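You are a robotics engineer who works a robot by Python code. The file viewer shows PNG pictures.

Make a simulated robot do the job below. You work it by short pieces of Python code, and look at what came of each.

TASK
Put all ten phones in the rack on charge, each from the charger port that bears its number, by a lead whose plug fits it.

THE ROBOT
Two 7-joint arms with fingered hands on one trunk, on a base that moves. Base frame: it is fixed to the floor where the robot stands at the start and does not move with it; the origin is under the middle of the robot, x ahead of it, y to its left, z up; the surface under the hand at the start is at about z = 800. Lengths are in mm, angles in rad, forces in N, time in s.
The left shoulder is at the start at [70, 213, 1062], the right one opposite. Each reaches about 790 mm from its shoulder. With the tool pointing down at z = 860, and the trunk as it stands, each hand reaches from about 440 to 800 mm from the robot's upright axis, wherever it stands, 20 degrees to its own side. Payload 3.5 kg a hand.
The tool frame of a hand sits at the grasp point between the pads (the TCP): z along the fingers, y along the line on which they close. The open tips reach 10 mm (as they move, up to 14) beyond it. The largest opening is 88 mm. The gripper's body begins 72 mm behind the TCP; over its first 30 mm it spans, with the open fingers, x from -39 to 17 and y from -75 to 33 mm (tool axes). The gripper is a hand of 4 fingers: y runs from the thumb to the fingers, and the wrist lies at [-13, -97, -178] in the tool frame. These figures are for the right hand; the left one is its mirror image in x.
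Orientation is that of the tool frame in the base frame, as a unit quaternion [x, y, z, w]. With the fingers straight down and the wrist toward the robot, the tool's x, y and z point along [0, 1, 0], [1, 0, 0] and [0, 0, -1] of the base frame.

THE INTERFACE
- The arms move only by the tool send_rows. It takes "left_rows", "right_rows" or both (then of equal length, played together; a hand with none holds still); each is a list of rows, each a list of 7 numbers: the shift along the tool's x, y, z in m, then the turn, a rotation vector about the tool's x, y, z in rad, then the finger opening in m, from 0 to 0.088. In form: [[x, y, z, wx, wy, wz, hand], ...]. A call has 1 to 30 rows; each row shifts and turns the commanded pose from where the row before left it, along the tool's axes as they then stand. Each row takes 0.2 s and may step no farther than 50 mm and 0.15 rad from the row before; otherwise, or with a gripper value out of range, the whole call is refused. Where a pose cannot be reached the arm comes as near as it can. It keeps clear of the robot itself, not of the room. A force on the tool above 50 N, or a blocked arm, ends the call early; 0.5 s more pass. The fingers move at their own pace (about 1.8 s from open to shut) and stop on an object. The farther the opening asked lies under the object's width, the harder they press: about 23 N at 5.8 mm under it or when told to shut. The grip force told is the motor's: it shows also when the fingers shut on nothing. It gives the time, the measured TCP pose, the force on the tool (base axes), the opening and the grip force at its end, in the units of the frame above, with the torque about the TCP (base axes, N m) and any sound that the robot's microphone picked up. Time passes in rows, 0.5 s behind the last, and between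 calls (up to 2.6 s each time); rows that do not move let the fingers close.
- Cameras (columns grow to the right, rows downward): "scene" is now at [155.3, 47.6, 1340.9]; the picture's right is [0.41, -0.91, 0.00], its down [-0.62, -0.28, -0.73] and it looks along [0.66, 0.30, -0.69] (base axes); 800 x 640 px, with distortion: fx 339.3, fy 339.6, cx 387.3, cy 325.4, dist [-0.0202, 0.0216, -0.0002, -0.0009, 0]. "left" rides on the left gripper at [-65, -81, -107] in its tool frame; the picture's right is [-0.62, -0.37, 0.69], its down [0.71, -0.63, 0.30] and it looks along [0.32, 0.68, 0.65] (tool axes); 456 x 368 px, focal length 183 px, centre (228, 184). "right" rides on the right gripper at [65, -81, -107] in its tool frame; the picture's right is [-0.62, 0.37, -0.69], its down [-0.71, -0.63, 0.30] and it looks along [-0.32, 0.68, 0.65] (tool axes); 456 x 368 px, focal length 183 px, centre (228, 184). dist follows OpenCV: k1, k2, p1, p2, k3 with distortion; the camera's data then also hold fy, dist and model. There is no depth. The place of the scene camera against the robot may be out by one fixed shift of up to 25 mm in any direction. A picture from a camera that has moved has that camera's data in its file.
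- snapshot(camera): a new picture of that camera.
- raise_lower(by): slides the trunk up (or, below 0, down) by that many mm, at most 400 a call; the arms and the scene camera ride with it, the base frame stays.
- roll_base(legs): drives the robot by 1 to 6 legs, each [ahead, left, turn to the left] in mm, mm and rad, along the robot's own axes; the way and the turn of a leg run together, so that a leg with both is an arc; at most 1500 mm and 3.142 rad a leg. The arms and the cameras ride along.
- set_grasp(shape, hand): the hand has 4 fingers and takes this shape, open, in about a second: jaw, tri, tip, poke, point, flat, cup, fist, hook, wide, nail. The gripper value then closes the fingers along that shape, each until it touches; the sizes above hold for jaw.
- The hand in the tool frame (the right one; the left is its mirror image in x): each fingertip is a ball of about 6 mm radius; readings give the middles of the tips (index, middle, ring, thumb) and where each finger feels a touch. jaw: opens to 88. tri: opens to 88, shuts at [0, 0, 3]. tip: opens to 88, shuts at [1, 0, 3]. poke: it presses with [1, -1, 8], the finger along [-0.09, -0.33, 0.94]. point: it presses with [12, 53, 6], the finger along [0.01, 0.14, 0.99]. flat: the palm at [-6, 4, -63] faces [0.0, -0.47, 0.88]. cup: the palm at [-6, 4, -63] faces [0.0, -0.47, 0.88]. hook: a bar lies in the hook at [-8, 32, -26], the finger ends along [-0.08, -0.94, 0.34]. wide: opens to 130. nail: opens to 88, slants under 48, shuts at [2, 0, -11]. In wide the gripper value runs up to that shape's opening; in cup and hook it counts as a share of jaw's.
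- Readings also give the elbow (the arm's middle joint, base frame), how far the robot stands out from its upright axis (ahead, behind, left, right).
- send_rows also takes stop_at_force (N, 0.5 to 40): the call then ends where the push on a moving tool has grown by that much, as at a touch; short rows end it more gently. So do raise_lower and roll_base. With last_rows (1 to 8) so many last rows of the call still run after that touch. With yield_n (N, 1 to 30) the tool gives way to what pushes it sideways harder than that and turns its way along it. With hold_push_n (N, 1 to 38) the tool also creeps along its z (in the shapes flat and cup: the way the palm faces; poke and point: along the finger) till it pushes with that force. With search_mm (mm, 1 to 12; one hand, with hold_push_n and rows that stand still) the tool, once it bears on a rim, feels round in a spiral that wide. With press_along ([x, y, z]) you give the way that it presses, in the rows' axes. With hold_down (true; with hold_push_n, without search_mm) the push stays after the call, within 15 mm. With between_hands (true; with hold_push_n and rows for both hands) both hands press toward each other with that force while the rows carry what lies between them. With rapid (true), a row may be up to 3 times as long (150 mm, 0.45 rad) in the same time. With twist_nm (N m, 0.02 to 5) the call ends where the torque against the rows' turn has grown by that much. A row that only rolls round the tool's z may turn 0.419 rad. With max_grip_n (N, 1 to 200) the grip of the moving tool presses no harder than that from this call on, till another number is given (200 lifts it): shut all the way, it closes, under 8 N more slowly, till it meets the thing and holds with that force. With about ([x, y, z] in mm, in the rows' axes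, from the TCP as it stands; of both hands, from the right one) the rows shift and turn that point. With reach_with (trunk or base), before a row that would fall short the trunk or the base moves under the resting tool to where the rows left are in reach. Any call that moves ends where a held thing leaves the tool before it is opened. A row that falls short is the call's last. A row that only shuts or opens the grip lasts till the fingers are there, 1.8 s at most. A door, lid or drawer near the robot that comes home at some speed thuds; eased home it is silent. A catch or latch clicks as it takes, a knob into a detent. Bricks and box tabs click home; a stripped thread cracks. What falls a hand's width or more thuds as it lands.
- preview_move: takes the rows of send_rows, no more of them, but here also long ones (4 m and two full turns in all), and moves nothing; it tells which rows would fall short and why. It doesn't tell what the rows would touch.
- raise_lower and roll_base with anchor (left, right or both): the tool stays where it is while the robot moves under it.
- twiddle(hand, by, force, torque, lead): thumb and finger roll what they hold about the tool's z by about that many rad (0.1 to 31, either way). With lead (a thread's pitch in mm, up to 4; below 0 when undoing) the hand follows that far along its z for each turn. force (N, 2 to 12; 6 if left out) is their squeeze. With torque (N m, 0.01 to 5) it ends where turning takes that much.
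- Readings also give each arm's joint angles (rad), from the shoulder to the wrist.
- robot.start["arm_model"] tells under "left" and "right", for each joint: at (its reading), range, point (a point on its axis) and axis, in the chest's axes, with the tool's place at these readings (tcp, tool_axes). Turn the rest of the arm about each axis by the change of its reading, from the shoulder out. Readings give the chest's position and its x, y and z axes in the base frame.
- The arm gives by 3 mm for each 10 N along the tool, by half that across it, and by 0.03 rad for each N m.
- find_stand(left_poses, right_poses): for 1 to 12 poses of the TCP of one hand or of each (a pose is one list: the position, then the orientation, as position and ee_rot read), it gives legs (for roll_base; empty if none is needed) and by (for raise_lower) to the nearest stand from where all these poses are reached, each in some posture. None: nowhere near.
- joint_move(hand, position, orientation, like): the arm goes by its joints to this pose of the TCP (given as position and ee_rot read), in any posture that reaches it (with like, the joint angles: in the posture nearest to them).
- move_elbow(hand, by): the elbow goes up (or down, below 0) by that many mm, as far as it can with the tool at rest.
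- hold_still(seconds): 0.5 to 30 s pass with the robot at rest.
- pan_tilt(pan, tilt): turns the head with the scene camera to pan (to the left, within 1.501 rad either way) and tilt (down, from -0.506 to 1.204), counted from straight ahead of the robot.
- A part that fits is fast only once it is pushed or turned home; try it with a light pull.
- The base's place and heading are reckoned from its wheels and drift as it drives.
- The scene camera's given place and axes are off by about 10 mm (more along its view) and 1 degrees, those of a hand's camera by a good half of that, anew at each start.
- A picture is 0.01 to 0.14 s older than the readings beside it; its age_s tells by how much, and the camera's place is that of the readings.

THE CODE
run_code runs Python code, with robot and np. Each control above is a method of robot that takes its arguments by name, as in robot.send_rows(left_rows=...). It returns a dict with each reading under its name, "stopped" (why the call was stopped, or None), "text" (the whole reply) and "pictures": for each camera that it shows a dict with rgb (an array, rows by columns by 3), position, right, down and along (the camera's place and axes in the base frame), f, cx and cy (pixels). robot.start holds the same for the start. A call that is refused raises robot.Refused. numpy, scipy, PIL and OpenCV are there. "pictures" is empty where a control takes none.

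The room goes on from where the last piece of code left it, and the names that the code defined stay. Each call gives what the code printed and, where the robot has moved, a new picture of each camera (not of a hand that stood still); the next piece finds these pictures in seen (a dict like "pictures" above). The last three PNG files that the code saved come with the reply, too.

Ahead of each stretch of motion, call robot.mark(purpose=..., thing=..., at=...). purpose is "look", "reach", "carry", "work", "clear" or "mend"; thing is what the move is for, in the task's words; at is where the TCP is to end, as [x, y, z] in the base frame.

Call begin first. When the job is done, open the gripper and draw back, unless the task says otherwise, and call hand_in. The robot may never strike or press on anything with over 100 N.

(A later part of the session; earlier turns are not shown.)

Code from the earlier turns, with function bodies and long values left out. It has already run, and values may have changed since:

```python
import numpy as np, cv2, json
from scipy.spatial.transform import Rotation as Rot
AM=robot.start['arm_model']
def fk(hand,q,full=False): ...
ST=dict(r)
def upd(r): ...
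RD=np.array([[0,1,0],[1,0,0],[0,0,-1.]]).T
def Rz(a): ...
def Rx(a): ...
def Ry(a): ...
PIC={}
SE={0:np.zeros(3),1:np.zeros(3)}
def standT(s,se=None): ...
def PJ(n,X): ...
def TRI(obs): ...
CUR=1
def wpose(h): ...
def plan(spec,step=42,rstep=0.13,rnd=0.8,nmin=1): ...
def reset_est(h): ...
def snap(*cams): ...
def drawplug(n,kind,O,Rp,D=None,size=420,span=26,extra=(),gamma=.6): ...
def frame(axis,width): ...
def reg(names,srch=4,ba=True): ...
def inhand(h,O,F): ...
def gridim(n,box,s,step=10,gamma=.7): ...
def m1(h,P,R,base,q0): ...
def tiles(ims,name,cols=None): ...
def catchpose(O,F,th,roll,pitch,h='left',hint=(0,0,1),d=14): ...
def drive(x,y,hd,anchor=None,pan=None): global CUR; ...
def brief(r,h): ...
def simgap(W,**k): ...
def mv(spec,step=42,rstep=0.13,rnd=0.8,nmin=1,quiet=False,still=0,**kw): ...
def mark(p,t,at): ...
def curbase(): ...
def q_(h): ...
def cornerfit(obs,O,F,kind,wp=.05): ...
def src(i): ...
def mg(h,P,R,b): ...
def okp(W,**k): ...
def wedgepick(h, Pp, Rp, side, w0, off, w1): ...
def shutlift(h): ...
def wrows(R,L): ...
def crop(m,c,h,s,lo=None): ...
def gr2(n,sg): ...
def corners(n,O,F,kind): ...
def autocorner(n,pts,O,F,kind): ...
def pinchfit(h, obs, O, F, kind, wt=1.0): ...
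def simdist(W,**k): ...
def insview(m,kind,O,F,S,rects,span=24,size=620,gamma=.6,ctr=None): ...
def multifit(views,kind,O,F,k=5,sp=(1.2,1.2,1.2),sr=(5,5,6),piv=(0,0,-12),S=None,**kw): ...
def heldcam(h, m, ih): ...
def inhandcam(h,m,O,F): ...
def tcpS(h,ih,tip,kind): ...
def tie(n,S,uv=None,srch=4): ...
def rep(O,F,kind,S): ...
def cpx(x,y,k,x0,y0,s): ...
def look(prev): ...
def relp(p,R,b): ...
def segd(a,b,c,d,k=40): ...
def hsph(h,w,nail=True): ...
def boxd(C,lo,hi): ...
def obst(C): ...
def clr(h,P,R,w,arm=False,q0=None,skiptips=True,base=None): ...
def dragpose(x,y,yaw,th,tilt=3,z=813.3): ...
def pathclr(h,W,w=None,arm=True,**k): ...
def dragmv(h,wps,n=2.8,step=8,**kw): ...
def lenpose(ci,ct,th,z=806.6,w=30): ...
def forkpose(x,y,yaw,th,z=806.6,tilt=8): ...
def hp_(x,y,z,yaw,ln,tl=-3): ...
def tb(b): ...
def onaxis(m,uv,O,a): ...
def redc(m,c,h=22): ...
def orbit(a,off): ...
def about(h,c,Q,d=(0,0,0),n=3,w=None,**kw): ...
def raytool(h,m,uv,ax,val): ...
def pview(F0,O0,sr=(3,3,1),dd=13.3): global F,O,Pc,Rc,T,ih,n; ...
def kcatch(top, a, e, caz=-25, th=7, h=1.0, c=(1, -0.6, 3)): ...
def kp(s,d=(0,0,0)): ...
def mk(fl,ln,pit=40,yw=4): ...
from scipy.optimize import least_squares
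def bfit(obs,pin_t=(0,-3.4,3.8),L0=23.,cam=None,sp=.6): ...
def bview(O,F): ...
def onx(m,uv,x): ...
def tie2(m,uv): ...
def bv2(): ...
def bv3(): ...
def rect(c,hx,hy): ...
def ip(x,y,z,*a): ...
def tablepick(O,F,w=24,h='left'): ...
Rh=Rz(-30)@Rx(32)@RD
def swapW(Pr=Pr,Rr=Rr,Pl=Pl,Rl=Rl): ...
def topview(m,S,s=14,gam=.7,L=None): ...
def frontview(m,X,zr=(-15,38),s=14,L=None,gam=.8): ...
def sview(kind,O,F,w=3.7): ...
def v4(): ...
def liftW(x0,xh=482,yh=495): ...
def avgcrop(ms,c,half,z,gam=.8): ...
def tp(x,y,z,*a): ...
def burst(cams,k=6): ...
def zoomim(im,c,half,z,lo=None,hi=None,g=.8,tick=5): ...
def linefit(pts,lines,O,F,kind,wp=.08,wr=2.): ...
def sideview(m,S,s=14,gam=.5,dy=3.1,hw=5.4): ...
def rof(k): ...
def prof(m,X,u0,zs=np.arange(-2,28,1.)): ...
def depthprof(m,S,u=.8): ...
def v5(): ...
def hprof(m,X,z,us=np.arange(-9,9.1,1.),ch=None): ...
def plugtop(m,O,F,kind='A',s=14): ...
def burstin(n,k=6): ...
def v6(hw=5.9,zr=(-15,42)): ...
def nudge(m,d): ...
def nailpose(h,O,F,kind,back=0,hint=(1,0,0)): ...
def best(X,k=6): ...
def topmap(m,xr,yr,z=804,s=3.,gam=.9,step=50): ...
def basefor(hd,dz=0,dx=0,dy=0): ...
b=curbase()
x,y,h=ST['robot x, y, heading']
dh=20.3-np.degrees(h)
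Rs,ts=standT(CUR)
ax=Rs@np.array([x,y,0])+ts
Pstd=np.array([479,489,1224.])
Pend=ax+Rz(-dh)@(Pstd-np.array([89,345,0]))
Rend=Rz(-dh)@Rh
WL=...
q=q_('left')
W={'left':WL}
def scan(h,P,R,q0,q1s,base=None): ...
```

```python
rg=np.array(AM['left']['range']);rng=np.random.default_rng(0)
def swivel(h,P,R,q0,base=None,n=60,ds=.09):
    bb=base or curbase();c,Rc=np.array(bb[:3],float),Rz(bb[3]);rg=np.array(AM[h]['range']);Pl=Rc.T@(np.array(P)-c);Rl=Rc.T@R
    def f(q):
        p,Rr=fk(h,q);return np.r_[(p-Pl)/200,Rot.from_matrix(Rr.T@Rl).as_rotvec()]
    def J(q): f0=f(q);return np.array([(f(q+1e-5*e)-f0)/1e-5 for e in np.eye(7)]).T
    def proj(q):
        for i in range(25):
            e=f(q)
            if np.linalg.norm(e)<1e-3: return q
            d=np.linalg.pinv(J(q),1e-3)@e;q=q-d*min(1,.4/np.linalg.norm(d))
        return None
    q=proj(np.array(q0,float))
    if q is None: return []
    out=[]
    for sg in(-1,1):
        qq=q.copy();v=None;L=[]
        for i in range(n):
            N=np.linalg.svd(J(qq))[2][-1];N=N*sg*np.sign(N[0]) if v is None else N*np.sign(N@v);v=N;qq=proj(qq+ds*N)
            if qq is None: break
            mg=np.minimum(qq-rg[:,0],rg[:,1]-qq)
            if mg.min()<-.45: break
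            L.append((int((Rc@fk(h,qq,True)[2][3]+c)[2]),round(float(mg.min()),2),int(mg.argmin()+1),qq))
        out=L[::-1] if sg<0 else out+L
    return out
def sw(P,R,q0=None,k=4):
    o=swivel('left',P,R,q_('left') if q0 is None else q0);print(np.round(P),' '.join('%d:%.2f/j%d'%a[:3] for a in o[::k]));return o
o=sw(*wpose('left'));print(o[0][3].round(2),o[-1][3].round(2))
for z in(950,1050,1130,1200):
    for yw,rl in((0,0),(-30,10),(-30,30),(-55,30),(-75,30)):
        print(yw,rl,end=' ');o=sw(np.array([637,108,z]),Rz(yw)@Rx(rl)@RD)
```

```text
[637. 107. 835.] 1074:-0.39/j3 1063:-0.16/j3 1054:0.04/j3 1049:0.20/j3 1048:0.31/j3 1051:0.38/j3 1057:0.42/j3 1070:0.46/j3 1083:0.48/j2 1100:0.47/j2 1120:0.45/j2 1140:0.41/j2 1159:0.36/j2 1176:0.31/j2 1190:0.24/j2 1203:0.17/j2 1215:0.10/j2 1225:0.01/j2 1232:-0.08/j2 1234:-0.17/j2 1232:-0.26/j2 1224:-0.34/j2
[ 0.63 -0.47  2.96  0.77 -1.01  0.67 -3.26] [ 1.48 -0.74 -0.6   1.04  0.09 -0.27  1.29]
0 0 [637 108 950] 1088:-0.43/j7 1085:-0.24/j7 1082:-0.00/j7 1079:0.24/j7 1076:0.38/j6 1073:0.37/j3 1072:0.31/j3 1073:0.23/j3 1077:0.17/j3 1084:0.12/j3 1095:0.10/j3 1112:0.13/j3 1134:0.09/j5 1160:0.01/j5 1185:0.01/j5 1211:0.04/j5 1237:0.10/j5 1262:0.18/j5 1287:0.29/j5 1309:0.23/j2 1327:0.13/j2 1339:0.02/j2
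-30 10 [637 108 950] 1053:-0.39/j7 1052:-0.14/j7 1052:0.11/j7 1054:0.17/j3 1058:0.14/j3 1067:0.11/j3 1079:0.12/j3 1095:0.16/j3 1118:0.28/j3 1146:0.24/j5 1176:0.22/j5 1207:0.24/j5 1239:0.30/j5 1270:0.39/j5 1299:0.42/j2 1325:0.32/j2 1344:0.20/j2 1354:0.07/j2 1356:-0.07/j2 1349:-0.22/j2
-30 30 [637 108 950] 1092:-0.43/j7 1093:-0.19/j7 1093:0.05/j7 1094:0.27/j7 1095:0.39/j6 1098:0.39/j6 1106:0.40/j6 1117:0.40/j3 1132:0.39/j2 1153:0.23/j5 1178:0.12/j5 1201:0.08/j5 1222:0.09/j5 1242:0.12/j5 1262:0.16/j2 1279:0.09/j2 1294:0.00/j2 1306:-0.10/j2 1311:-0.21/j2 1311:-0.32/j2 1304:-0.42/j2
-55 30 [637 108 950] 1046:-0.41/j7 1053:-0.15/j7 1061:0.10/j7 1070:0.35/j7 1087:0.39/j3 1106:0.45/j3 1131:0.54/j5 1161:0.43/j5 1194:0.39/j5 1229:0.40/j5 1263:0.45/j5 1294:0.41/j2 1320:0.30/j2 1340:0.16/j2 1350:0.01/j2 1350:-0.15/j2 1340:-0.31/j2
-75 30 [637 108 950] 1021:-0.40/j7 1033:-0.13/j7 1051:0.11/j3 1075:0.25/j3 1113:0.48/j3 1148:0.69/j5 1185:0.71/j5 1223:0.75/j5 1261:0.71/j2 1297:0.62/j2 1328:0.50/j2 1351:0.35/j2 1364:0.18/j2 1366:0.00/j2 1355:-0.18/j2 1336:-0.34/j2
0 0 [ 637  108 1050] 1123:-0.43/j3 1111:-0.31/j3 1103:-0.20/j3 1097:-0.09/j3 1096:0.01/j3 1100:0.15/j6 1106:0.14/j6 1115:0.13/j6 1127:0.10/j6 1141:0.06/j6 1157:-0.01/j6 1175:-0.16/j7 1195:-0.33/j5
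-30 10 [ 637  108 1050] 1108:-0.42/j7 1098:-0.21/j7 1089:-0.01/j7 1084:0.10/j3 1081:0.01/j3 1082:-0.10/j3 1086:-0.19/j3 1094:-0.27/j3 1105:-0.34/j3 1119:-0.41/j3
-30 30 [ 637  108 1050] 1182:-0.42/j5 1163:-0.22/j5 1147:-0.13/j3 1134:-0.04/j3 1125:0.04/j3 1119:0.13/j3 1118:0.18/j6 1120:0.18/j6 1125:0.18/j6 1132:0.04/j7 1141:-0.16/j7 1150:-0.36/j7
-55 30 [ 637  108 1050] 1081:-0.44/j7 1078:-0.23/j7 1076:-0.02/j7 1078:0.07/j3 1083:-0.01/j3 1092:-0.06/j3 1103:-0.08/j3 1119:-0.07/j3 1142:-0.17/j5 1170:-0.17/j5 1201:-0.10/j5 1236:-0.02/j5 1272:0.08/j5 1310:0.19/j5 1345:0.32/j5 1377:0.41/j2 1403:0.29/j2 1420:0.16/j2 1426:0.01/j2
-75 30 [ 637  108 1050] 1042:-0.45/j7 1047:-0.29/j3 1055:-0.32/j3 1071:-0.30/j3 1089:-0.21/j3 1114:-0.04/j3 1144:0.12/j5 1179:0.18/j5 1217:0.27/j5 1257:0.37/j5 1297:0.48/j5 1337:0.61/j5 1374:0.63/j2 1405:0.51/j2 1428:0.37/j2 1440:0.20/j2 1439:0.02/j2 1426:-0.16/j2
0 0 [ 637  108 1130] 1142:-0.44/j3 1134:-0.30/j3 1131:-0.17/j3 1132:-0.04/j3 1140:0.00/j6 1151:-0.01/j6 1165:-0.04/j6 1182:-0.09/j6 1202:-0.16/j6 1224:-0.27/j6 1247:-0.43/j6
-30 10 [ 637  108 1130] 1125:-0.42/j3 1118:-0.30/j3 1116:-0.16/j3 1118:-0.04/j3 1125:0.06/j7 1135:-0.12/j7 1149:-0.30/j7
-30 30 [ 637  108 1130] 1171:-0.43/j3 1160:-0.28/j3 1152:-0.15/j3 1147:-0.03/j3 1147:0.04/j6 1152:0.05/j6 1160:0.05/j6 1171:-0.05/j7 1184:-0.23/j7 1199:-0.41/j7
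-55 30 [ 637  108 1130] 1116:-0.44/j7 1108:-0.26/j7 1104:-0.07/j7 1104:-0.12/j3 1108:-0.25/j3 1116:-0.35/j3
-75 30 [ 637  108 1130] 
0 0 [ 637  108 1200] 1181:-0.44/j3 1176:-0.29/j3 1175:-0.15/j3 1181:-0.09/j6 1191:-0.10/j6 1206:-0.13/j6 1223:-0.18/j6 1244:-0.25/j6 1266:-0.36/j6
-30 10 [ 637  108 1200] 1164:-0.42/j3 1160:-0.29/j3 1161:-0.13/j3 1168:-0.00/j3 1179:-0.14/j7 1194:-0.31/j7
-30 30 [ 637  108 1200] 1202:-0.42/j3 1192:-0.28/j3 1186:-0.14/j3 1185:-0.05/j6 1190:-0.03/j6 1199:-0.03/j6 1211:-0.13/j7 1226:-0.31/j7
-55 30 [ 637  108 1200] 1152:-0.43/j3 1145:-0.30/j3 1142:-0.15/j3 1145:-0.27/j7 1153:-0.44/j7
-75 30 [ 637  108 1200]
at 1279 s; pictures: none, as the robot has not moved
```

```python
P1=np.array([637,106,925.]);R1=Rz(-40)@Rx(22)@RD
o=sw(P1,R1,k=3);qh=[a[3] for a in o if a[0]>1270][0];print(qh.round(2))
WL2=[(np.array([637,108,1030.]),Rz(-48)@Rx(28)@RD,0,32),(np.array([637,110,1125.]),Rz(-54)@Rx(32)@RD,0,26),(np.array([634,113,1200.]),Rz(-58)@Rx(32)@RD,0,14),
    (np.array([600,122,1222.]),Rz(-64)@Rx(32)@RD,0,14),(np.array([510,142,1224.]),Rz(-73)@Rx(32)@RD,0,22),(Pend,Rend,0,13)]
for p,R_,*_ in WL2:
    o=sw(p,R_,qh,k=3);qh=max(o,key=lambda a:a[1])[3]
print(qh.round(2))
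```

```text
[637. 106. 925.] 1050:-0.39/j7 1052:-0.20/j7 1055:-0.01/j7 1059:0.18/j7 1064:0.36/j7 1070:0.36/j3 1081:0.36/j3 1091:0.38/j3 1104:0.43/j3 1120:0.50/j3 1140:0.44/j5 1161:0.37/j5 1183:0.34/j5 1205:0.33/j5 1227:0.36/j5 1248:0.40/j5 1268:0.36/j2 1287:0.28/j2 1302:0.20/j2 1314:0.11/j2 1322:0.01/j2 1325:-0.09/j2 1324:-0.19/j2 1318:-0.29/j2 1308:-0.39/j2
[ 1.65 -0.07  0.92  1.21  0.99  0.45 -0.57]
[ 637.  108. 1030.] 1088:-0.41/j7 1085:-0.25/j7 1083:-0.09/j7 1081:0.07/j7 1081:0.19/j3 1083:0.14/j3 1086:0.09/j3 1091:0.05/j3 1098:0.02/j3 1107:0.00/j3 1119:0.01/j3 1135:-0.06/j5 1154:-0.13/j5 1176:-0.13/j5 1199:-0.10/j5 1223:-0.05/j5 1249:0.02/j5 1275:0.09/j5 1301:0.17/j5 1326:0.26/j5 1357:0.37/j2 1377:0.29/j2 1392:0.20/j2 1403:0.10/j2 1407:-0.01/j2 1406:-0.12/j2 1399:-0.24/j2 1387:-0.35/j2
[ 637.  110. 1125.] 1246:-0.41/j5 1266:-0.31/j5 1290:-0.20/j5 1315:-0.10/j5 1341:-0.00/j5 1368:0.11/j5 1393:0.22/j5 1422:0.39/j5 1441:0.33/j2 1455:0.24/j2 1463:0.14/j2 1466:0.03/j2 1463:-0.08/j2 1454:-0.20/j2 1439:-0.31/j2 1421:-0.42/j2
[ 634.  113. 1200.] 1302:-0.45/j5 1322:-0.33/j5 1344:-0.22/j5 1368:-0.11/j5 1392:0.00/j5 1416:0.12/j5 1439:0.25/j5 1466:0.43/j5 1482:0.38/j2 1494:0.30/j2 1501:0.21/j2 1502:0.10/j2 1499:-0.00/j2 1490:-0.11/j2 1477:-0.22/j2 1459:-0.33/j2 1440:-0.44/j2
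[ 600.  122. 1222.] 1333:-0.43/j5 1357:-0.29/j5 1382:-0.16/j5 1408:-0.03/j5 1433:0.10/j5 1457:0.24/j5 1479:0.39/j5 1503:0.43/j1 1516:0.33/j1 1524:0.25/j1 1526:0.17/j2 1523:0.06/j2 1514:-0.06/j2 1500:-0.18/j2 1482:-0.30/j2 1460:-0.42/j2
[ 510.  142. 1224.] 1376:-0.40/j5 1406:-0.24/j5 1435:-0.08/j5 1462:0.08/j5 1487:0.25/j5 1510:0.41/j1 1533:0.25/j1 1545:0.13/j1 1551:0.03/j1 1551:-0.06/j1 1544:-0.14/j1 1532:-0.21/j1 1513:-0.27/j1 1489:-0.32/j2
[ 451.  149. 1224.] 1398:-0.41/j5 1429:-0.23/j5 1458:-0.06/j5 1485:0.11/j5 1509:0.28/j5 1535:0.25/j1 1549:0.12/j1 1557:-0.00/j1 1559:-0.12/j1 1555:-0.23/j1 1545:-0.32/j1 1528:-0.41/j1
[ 2.58  0.18  1.34  2.2   1.12  0.03 -0.55]
at 1279 s; pictures: none, as the robot has not moved
```

```python
W={'left':[(np.array([637,106,870.]),Rz(-8)@Rx(6)@RD,0,16),(P1,R1,0,16)]}
assert okp(W,step=16,rstep=.1)
r=mv(W,step=16,rstep=.1);print(ST['left_fingertips'],ST['left_elbow'])
t_=np.array(ST['left_fingertips']);assert t_[0,1]-t_[3,1]>22
r=upd(robot.move_elbow(hand='left',by=float(1265-ST['left_elbow'][2])));reset_est('left');brief(r,'left');print(ST['left_fingertips'],ST['left_elbow'],q_('left'))
W={'left':WL2};simgap(W,step=32);pathclr('left',W,step=32);print(len(plan(W,step=32)['left_rows']),okp(W,step=32))
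n=snap('left');tiles([crop(n[0],(240,215),40,9)],'a.png')
```

```text
left [637.3 104.7 925.1] F [0.4, 0.6, -0.5] w 8.2 g 5.2 t 1281.3  ['left_touch: [[-0.5, 7.0, 3.7], -, -, [-1.0, -8.6, 3.5]]']
   err [ 0.5 -2.7  0.2] [-0.1  0.   0.1] q [0.8, 0.1, 2.2, 1.3, 0.4, 1.4, -2.2]
[[-1.6, 9.9, 3.4], [6.8, -2.1, -46.6], [20.6, -4.3, -54.2], [-0.8, -14.7, 2.5]] [467.0, 406.7, 1082.0]
left [637.8 103.5 925.3] F [-0.1, -0.3, -0.8] w 8.2 g 5.3 t 1283.8  ['left_touch: [[-1.2, 6.4, 3.1], -, -, [-1.2, -9.5, 3.5]]']
[[-1.6, 9.9, 3.4], [6.8, -2.1, -46.6], [20.6, -4.3, -54.2], [-0.4, -13.1, 3.0]] [492.9, 329.0, 1269.6] [ 1.61 -0.05  0.99  1.18  1.    0.49 -0.64]
gaps [111, 111, 117, 123, 130, 140, 152, 163, 170, 177, 185, 194, 201, 205, 205, 202, 196, 189, 185, 183, 182, 181, 181, 174, 169]
['79', '96', '99', '99', '99', '99', '99', '99', '99', '99', '99', '99', '99', '99', '99', '99', '99', '99', '99', '99', '99', '99', '99', '99', '99']
25 True
snap ['L435']
at 1284 s; pictures: scene, left, a.png
```

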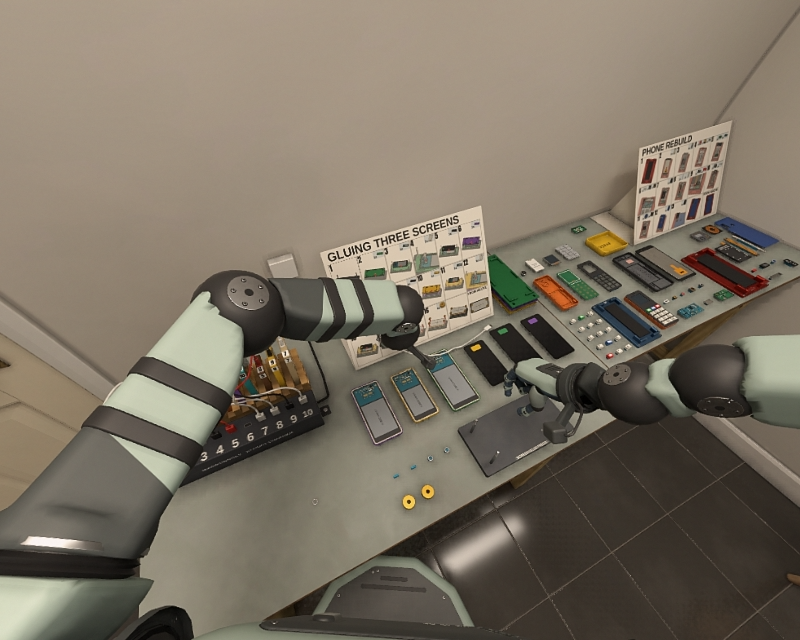

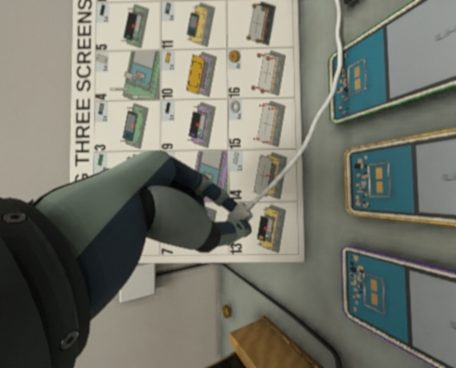

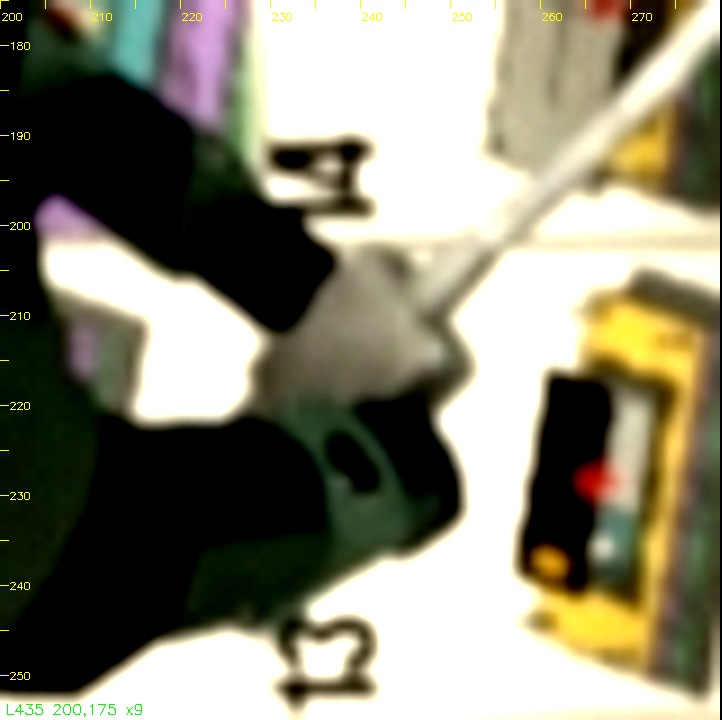

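```python
r=mv(W,step=32);print(ST['left_fingertips'],ST['left_elbow'])
n=snap('scene','left','right');reg(n)
tiles([crop(n[1],(240,215),40,9)],'a.png')
```

```text
left [ 451.9  149.6 1223.7] F [-0.8, 0.6, 0.6] w 8.2 g 5.2 t 1289.6  ['left_touch: [[-1.3, 6.9, 4.4], -, -, [-0.6, -9.3, 3.2]]']
   err [ 0.6  0.6 -0.4] [0.2 0.2 0.1] q [2.5, 0.2, 1.4, 2.2, 1.2, 0.0, -0.6]
[[-1.6, 9.9, 3.4], [6.8, -2.1, -46.6], [20.6, -4.3, -54.2], [-0.4, -13.1, 3.0]] [421.6, 445.6, 1503.2]
snap ['S381', 'L436', 'R452']
{'S381': (0, array([0., 0., 0., 0., 0., 0.])), 'L436': (0, array([0., 0., 0., 0., 0., 0.])), 'R452': (1, array([ 0.1, -0.2, -0.2,  0.5, -0.1,  0.3]))}
at 1291 s; pictures: scene, left, a.png
```

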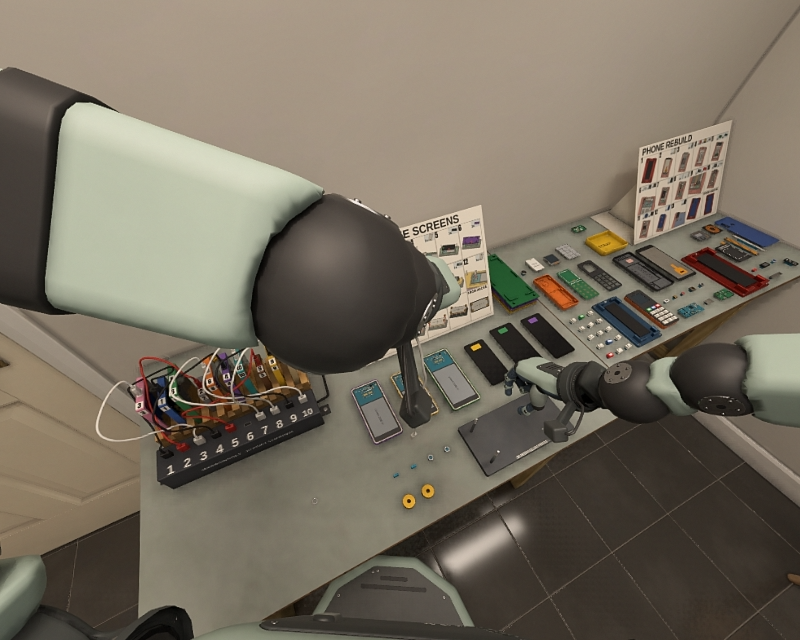

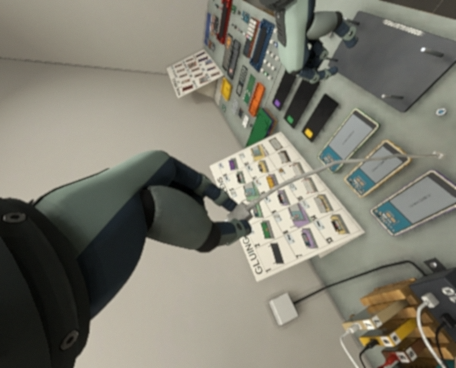

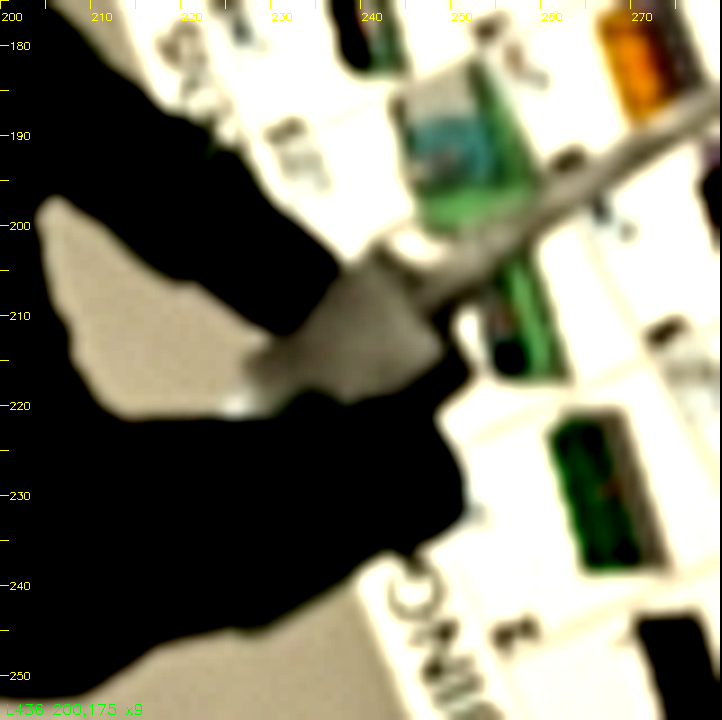

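```python
Cc=TRI({n[0]:(415,433),n[1]:(440,155)});print(Cc)
assert Cc[2]>835
mark('carry','white lead for phone 6',Pstd)
r=drive(96,348,20.3);print(ST['left_fingertips'])
n=snap('scene','left','right');reg(n,srch=16);reg(n)
print(SE[CUR],wpose('left'),wpose('right'),curbase())
```

```text
[412.57 150.04 940.94]
left [483.1, 494.0, 1224.1] [0.83, 0.484, 0.236, -0.142] F [-0.5, -0.1, 0.0] T [0.02, -0.04, 0.04] w 8.2 g 5.1 q [2.52, 0.199, 1.405, 2.189, 1.192, 0.045, -0.586] elb [240.5, 663.2, 1502.7]
right [555.8, 320.9, 1007.6] [0.377, 0.924, 0.025, -0.062] F [-0.5, -1.2, 0.1] T [0.01, -0.03, -0.06] w 24.9 g 0.2 q [2.403, 0.866, 0.279, 2.332, 0.229, 0.312, -0.908] elb [466.8, 24.2, 1394.9]
t 1293.8 stopped None ['left_touch: [[-1.1, 7.1, 3.9], -, -, [-0.8, -8.6, 3.3]]']
stand 8 [ 96.7  344.     0.39]
[[-1.6, 9.9, 3.4], [6.8, -2.1, -46.6], [20.6, -4.3, -54.2], [-0.4, -13.1, 3.0]]
snap ['S382', 'L437', 'R453']
{'S382': (9, array([-0.1, -0. , -0.1, -0. , -0.4,  0.2])), 'L437': (9, array([-0.3, -0.1,  0.2,  0.3, -0.8, -0. ])), 'R453': (10, array([-0.1, -0.1, -0.3,  0.4, -0.4, -0.2]))}
{'S382': (10, array([-0.1, -0. , -0.1, -0. , -0.4,  0.2])), 'L437': (9, array([-0.3, -0.1,  0.2,  0.3, -0.8,  0. ])), 'R453': (10, array([-0.1, -0.1, -0.3,  0.4, -0.4, -0.2]))}
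[-4.19 -1.57 -9.06] (array([ 479.85,  489.13, 1223.67]), array([[ 0.43,  0.87,  0.26],
       [ 0.74, -0.5 ,  0.46],
       [ 0.53, -0.01, -0.85]])) (array([ 551.36,  315.48, 1008.15]), array([[-0.7 ,  0.71, -0.09],
       [ 0.7 ,  0.71,  0.1 ],
       [ 0.14,  0.  , -0.99]])) [np.float64(102.8), np.float64(346.0), np.float64(1268.9), np.float64(22.116170892049777)]
at 1295 s; pictures: scene, right, left
```

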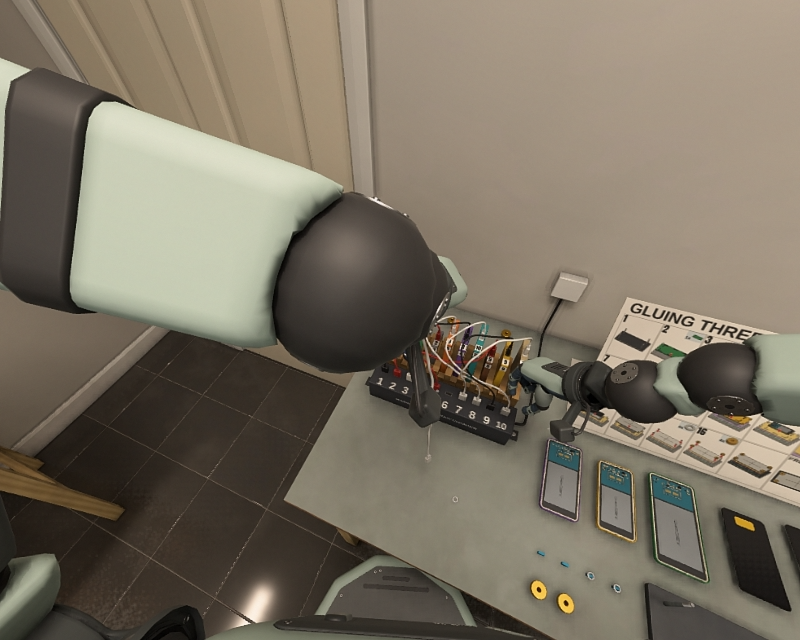

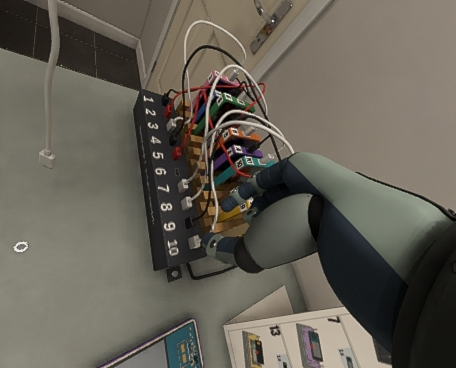

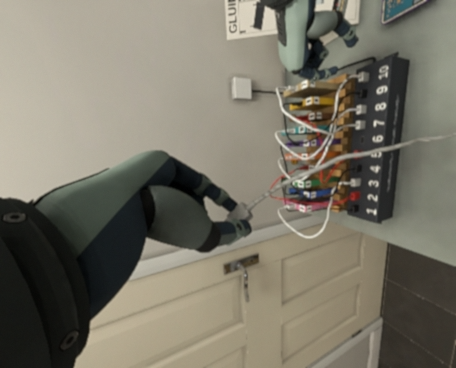

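```python
Cc=TRI({n[0]:(428.5,457),n[2]:(47,158)});print(Cc,[PJ(m,Cc).round(1) for m in n])
tiles([gridim(n[0],(415,443,443,473),22,5,gamma=1.),gridim(n[2],(27,138,67,178),16,5,gamma=1.)],'a.png')
```

```text
[440.71 426.74 890.64] [array([428.7, 457.7]), array([478.8, 128. ]), array([ 48.3, 157.3])]
at 1295 s; pictures: a.png
```

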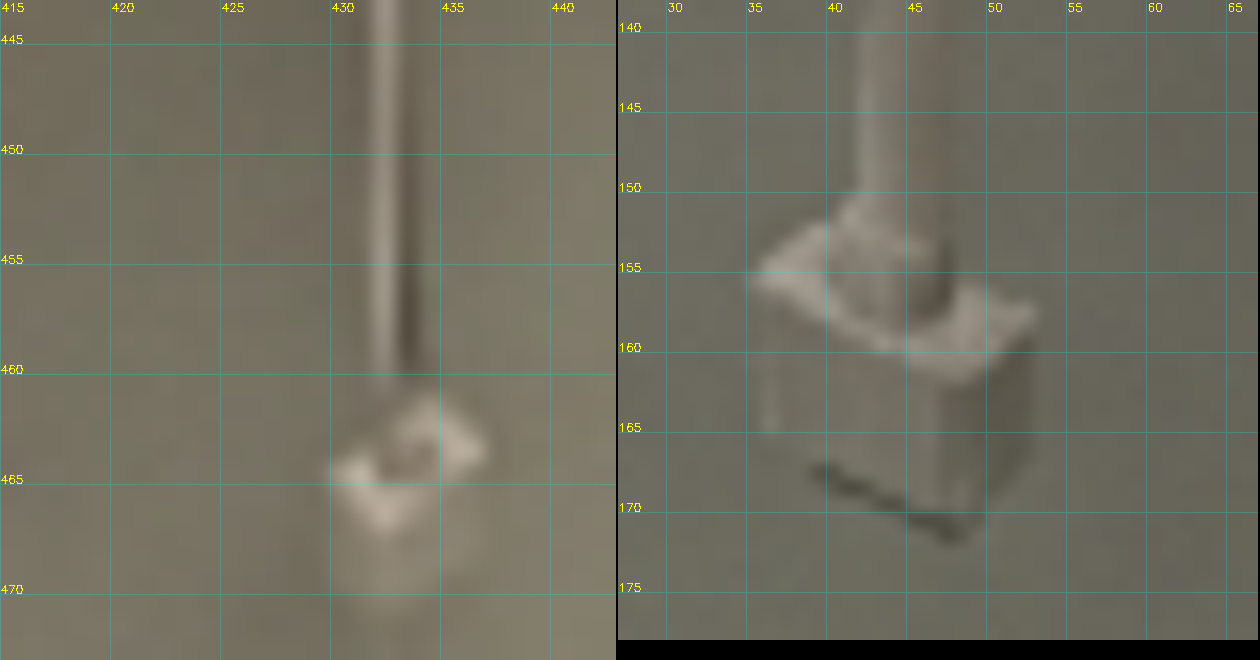

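```python
F=frame([0,0,-1],Rz(-30)@[1,0,0]);O=np.array([451,443,868.])
Pk,Rk=catchpose(O,F,15,0,0,'right',Rz(60)@[1,0,0],13);Pq=Pk+Rk@[-46,0,-30]
W={'right':[(np.array([512,378,940.]),Rz(56)@Rx(8)@RD@Ry(8),24),(Pq,Rk,24,22)]};pathclr('right',W,step=22)
assert okp(W,step=22)
mark('reach','phone plug for phone 6',Pk)
mv(W,step=22,still=4)
ims=[]
for i in range(4):
    upd(robot.hold_still(seconds=.5));n=snap('scene','right');ims.append(np.concatenate([crop(n[0],PJ(n[0],O+[0,0,18]),16,10),crop(n[1],PJ(n[1],O+[0,0,18]),32,5)],0))
reg(n);tiles(ims,'a.png');print(ST['left_fingertips'])
```

```text
['91', '89', '88', '89', '83', '80', '71', '61', '57']
right [497.1 416.2 901. ] F [0.2, 0.9, -0.4] w 24.9 g 0.0 t 1300.1  ['right_mean force: [-0.11, -0.09, 0.32]']
   err [ 0.2 -0.3  0.1] [0.  0.1 0. ] q [1.8, 0.6, 0.5, 2.1, -0.1, 0.3, -1.1]
snap ['S383', 'R454']
Traceback (most recent call last):
  File "code790", line 10, in <module>
    upd(robot.hold_still(seconds=.5));n=snap('scene','right');ims.append(np.concatenate([crop(n[0],PJ(n[0],O+[0,0,18]),16,10),crop(n[1],PJ(n[1],O+[0,0,18]),32,5)],0))
                                                                                         ~~~~^^^^^^^^^^^^^^^^^^^^^^^^^^^^^^^^
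  File "code318", line 5, in crop
    for u in range(-(-(c[0]-h)//5)*5,c[0]+h,5): cv2.line(im,((u-c[0]+h)*s,0),((u-c[0]+h)*s,8),(255,255,0),1);cv2.putText(im,str(u),((u-c[0]+h)*s+1,20),0,.35,(255,255,0),1) if u%10==0 else 0
             ~~~~~^^^^^^^^^^^^^^^^^^^^^^^^^^^^
TypeError: 'numpy.float64' object cannot be interpreted as an integer
at 1301 s; pictures: scene, right
```

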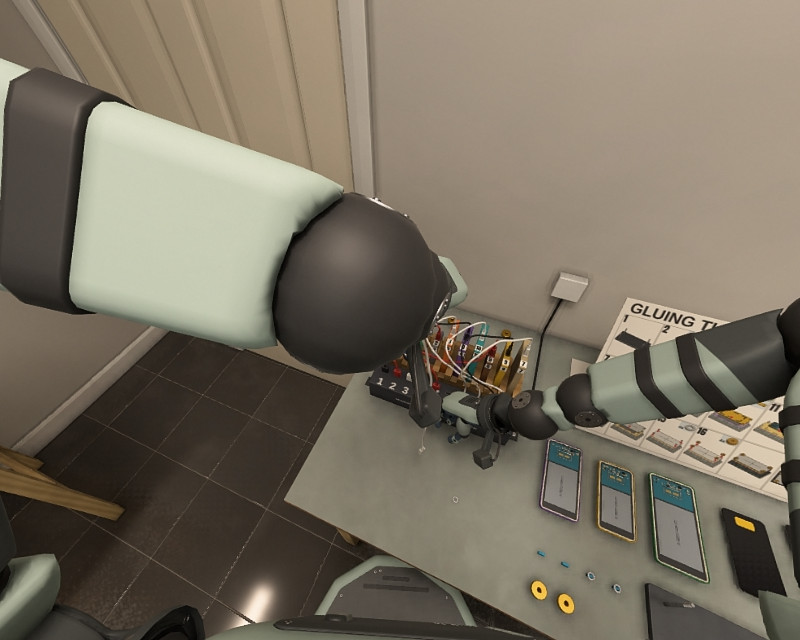

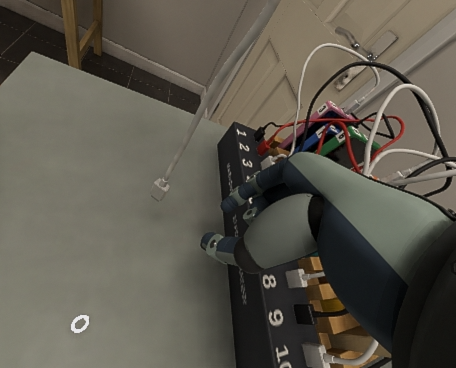

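```python
ims=[]
for i in range(4):
    upd(robot.hold_still(seconds=.5));n=snap('scene','right');ims.append(np.concatenate([crop(n[0],(421,449),16,14),crop(n[1],(161,188),28,8)],0))
reg(n);tiles(ims,'a.png',4);print(ST['left_fingertips'])
```

```text
snap ['S384', 'R455']
snap ['S385', 'R456']
snap ['S386', 'R457']
snap ['S387', 'R458']
{'S387': (5, array([-0.1, -0. , -0. ,  0.2, -0.6,  0.1])), 'R458': (5, array([-0.2,  0.2, -0.2, -0.2, -0.1,  0.1]))}
[[-1.6, 9.9, 3.4], [6.8, -2.1, -46.6], [20.6, -4.3, -54.2], [-0.4, -13.1, 3.0]]
at 1303 s; pictures: scene, a.png
```

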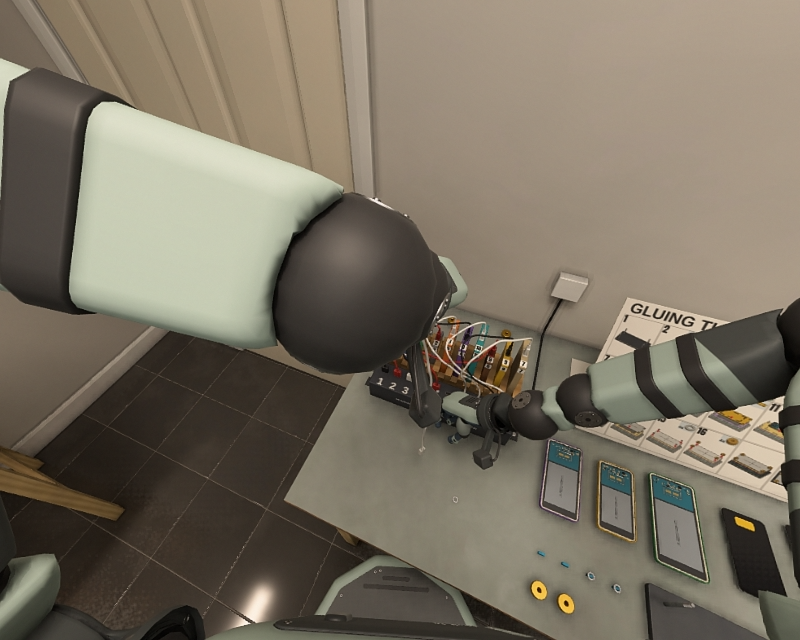

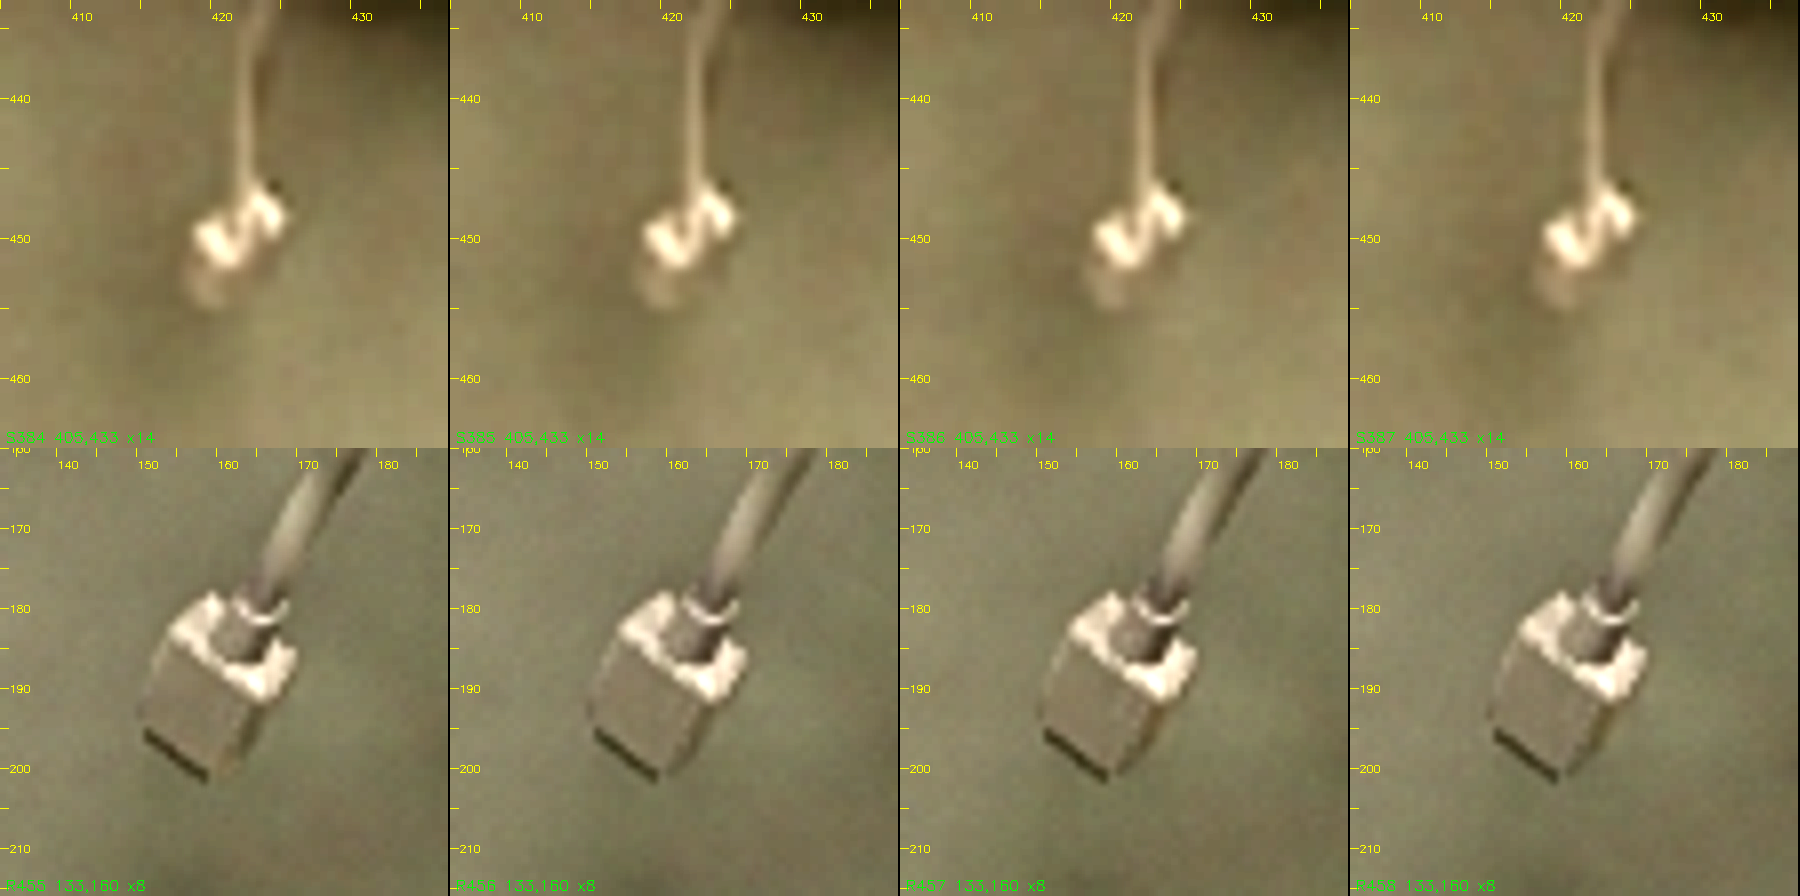

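```python
Cc=TRI({n[0]:(422.2,449.1),n[1]:(162.4,184.3)});print(Cc,[PJ(m,Cc).round(1) for m in n])
F0=frame([0,0,-1],Rz(-30)@[1,0,0]);O0=Cc+F0[:,2]*19.6
obs=autocorner(n[1],[((154.2,182.7),1),((159.3,177.8),1),((170.2,185.5),1),((165.6,191.2),1),((150,194.3),0),((160.3,201.4),0)],O0,F0,'C')+autocorner(n[0],[((419,449.6),1),((421.3,451.9),1),((425.4,448.6),1),((423.3,446.3),1)],O0,F0,'C')
O,F=cornerfit(obs,O0,F0,'C',wp=.1);az=np.degrees(np.arctan2(F[1,1],F[0,1]))%180;print(O,F.T,'normal yaw',az)
im=[drawplug(m,'C',O,F,size=300,span=22,gamma=1.2) for m in n]
if abs(F[2,2])>.985 and 45<az<78:
    Pk,Rk=catchpose(O,F,17,0,0,'right',Rz(az)@[1,0,0],12.5)
    mv({'right':[(Pk+Rk@[-18,0,-5],Rk,22),(Pk+Rk@[-.5,.5,-.2],Rk,16,7)]},step=16,still=3)
    n=snap('scene','right');reg(n)
    ih=inhand('right',O,F);print('pinch pt by old fit',ih[0]-12.5*ih[1][:,2],ST['right_fingertips'],corners(n[1],O,F,'C'),corners(n[0],O,F,'C'))
    burstin(n,4)
    tiles([gridim(n[1],(192,200,240,250),16,5,gamma=.8),gridim(n[0],(408,435,436,463),28,5,gamma=1.)],'b.png')
    im+=[drawplug(m,'C',O,F,size=300,span=22,gamma=1.) for m in n]
tiles(im,'a.png',4)
```

```text
[449.87 443.6  892.53] [array([422.2, 449.2]), array([162.7, 184.2])]
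[(-1, 1, 1), (-1, -1, 1), (1, -1, 1), (1, 1, 1), (-1, 1, 0), (1, 1, 0)]
[(-1, -1, 1), (-1, 1, 1), (1, 1, 1), (1, -1, 1)]
rms 0.38
[450.12 443.3  872.8 ] [[ 0.86 -0.51  0.02]
 [-0.51 -0.86  0.  ]
 [ 0.02 -0.01 -1.  ]] normal yaw 59.36648547898491
right [451.2 443.3 888. ] F [0.4, -0.4, 0.5] w 14.1 g 0.0 t 1304.6  ['right_mean force: [-0.15, -0.1, -0.1]']
   err [-0.7  0.4 -0.6] [-0.3 -0.4  0.2] q [1.7, 0.5, 0.5, 2.1, -0.1, 0.5, -1.0]
snap ['S388', 'R459']
{'S388': (7, array([-0.1, -0. ,  0. ,  0.2, -0.7,  0.1])), 'R459': (3, array([ 0.4,  0.3, -0.5, -0.3,  0.6,  0.1]))}
in hand right [-2.83 -0.37 14.84] axis [-0.28  0.    0.96] width [-0.96 -0.   -0.28]
pinch pt by old fit [ 0.73 -0.38  2.86] [[1.0, 14.3, 3.9], [-6.9, -3.0, -40.4], [-21.8, -6.1, -46.3], [0.3, -15.2, 3.5]] {(1, 1, 1): [227.1, 225.0], (1, 1, 0): [215.9, 232.8], (1, -1, 1): [230.0, 218.8], (1, -1, 0): [218.9, 227.0], (-1, 1, 1): [214.7, 216.1], (-1, 1, 0): [204.5, 224.9], (-1, -1, 1): [218.0, 210.2], (-1, -1, 0): [207.8, 219.2]} {(1, 1, 1): [425.8, 448.8], (1, 1, 0): [425.2, 452.3], (1, -1, 1): [423.7, 446.1], (1, -1, 0): [423.2, 449.6], (-1, 1, 1): [420.8, 452.6], (-1, 1, 0): [420.4, 456.0], (-1, -1, 1): [418.7, 449.8], (-1, -1, 0): [418.3, 453.3]}
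at 1305 s; pictures: scene, right, b.png, a.png
```

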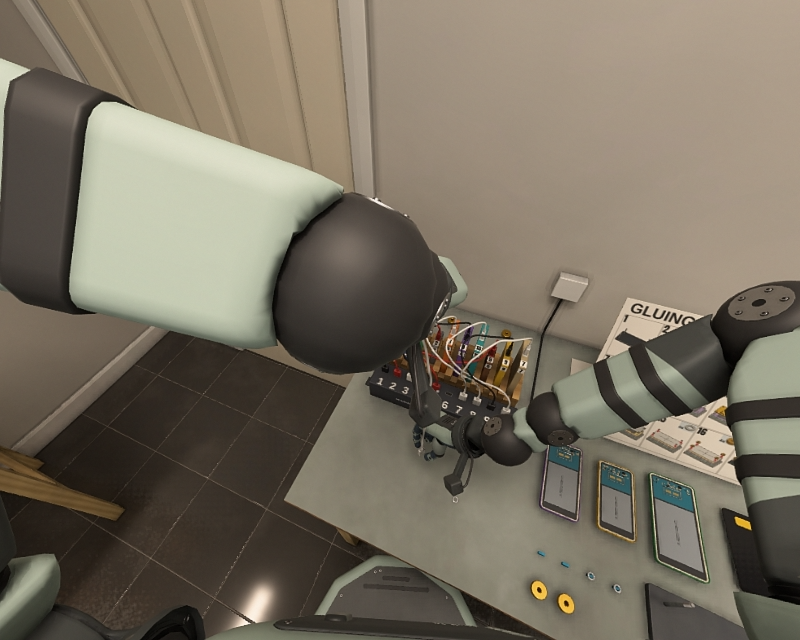

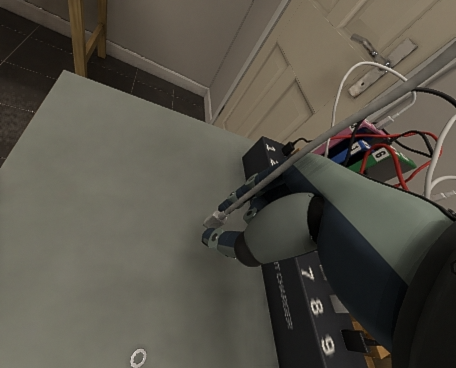

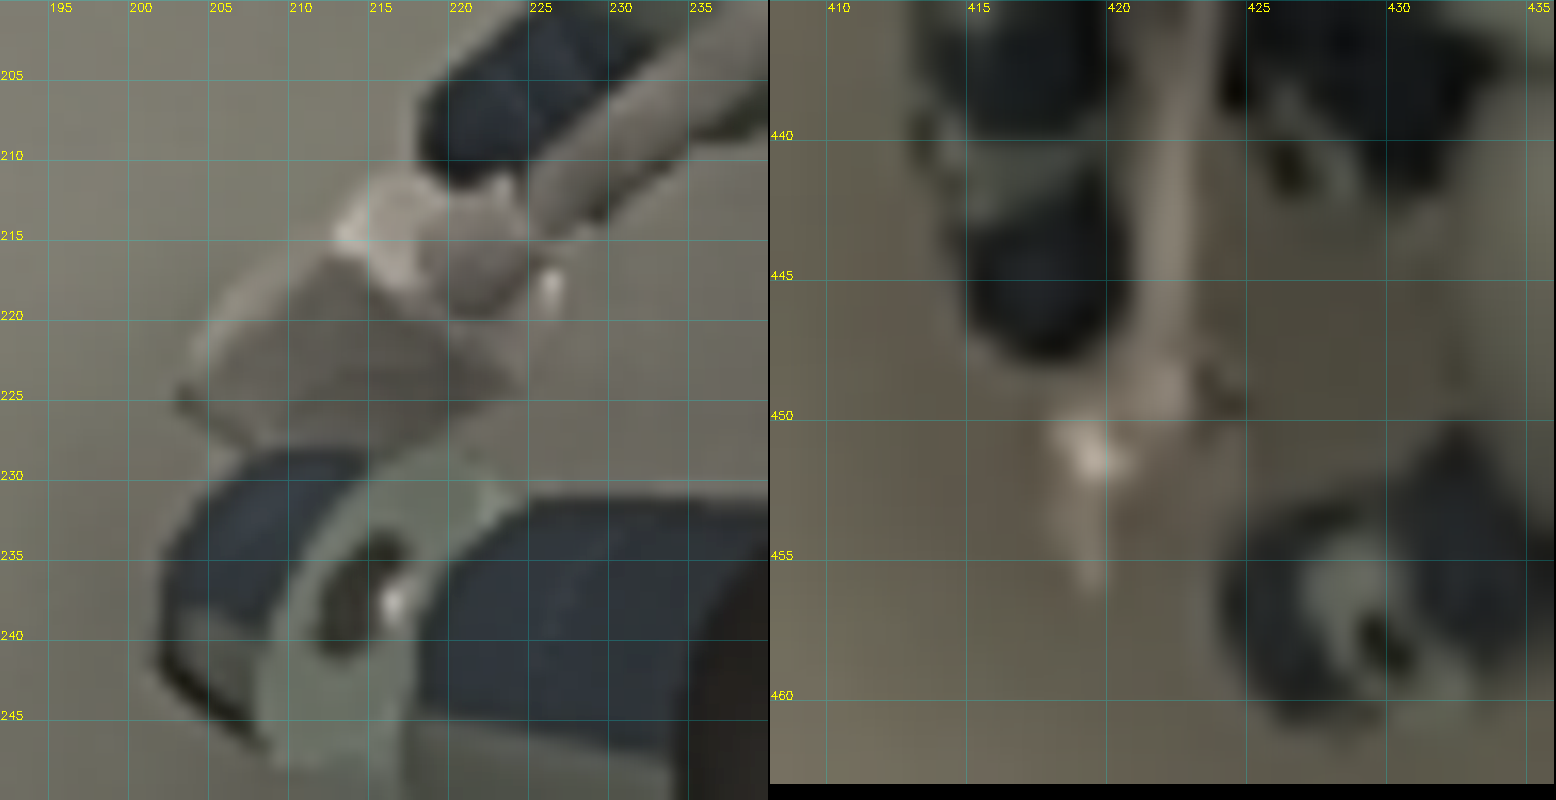

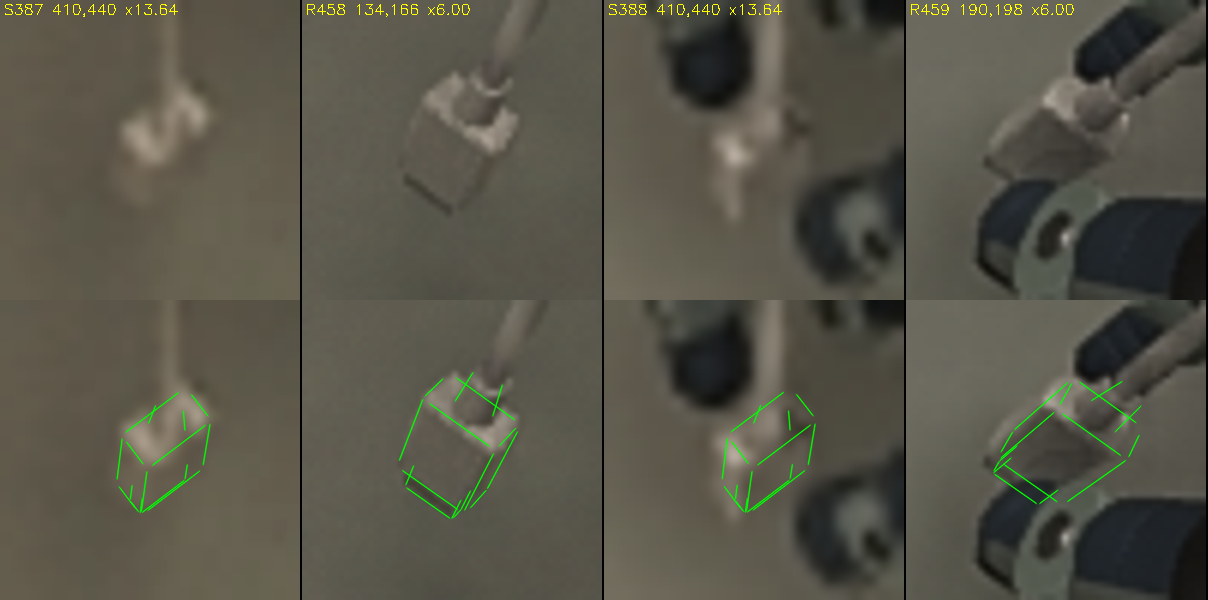

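```python
obs=[(n[1],(-1,1,1),(212.8,214.8)),(n[1],(-1,-1,1),(216.4,210.0)),(n[1],(1,1,1),(224.5,224.1)),(n[1],(1,-1,1),(227.4,217.6)),(n[1],(-1,1,0),(203.4,223.6)),(n[1],(-1,-1,0),(206.3,218.4)),
     (n[0],(-1,1,1),(420.1,452.3)),(n[0],(-1,-1,1),(418.0,449.9)),(n[0],(1,1,1),(424.7,449.1))]
O2,F2=linefit(obs,[],O,F,'C',wp=.15,wr=6);print(O2,F2.T);ih=inhand('right',O2,F2);print('pinch pt',ih[0]-12.5*ih[1][:,2])
tiles([drawplug(m,'C',O2,F2,size=400,span=22,gamma=1.) for m in n],'a.png')
```

```text
res [ 0.4  0.3 -0.1 -0.1  0.1 -0.6 -0.1  0.5 -0.  -0.2  0.1  0.1 -0.2  0.4  0.1  0.3 -0.1  0.1]
[449.51 444.99 870.71] [[ 0.85 -0.52  0.02]
 [-0.52 -0.85 -0.01]
 [ 0.02  0.   -1.  ]]
in hand right [-2.04  0.78 17.21] axis [-0.28  0.01  0.96] width [-0.96 -0.02 -0.28]
pinch pt [1.45 0.63 5.21]
at 1305 s; pictures: a.png
```

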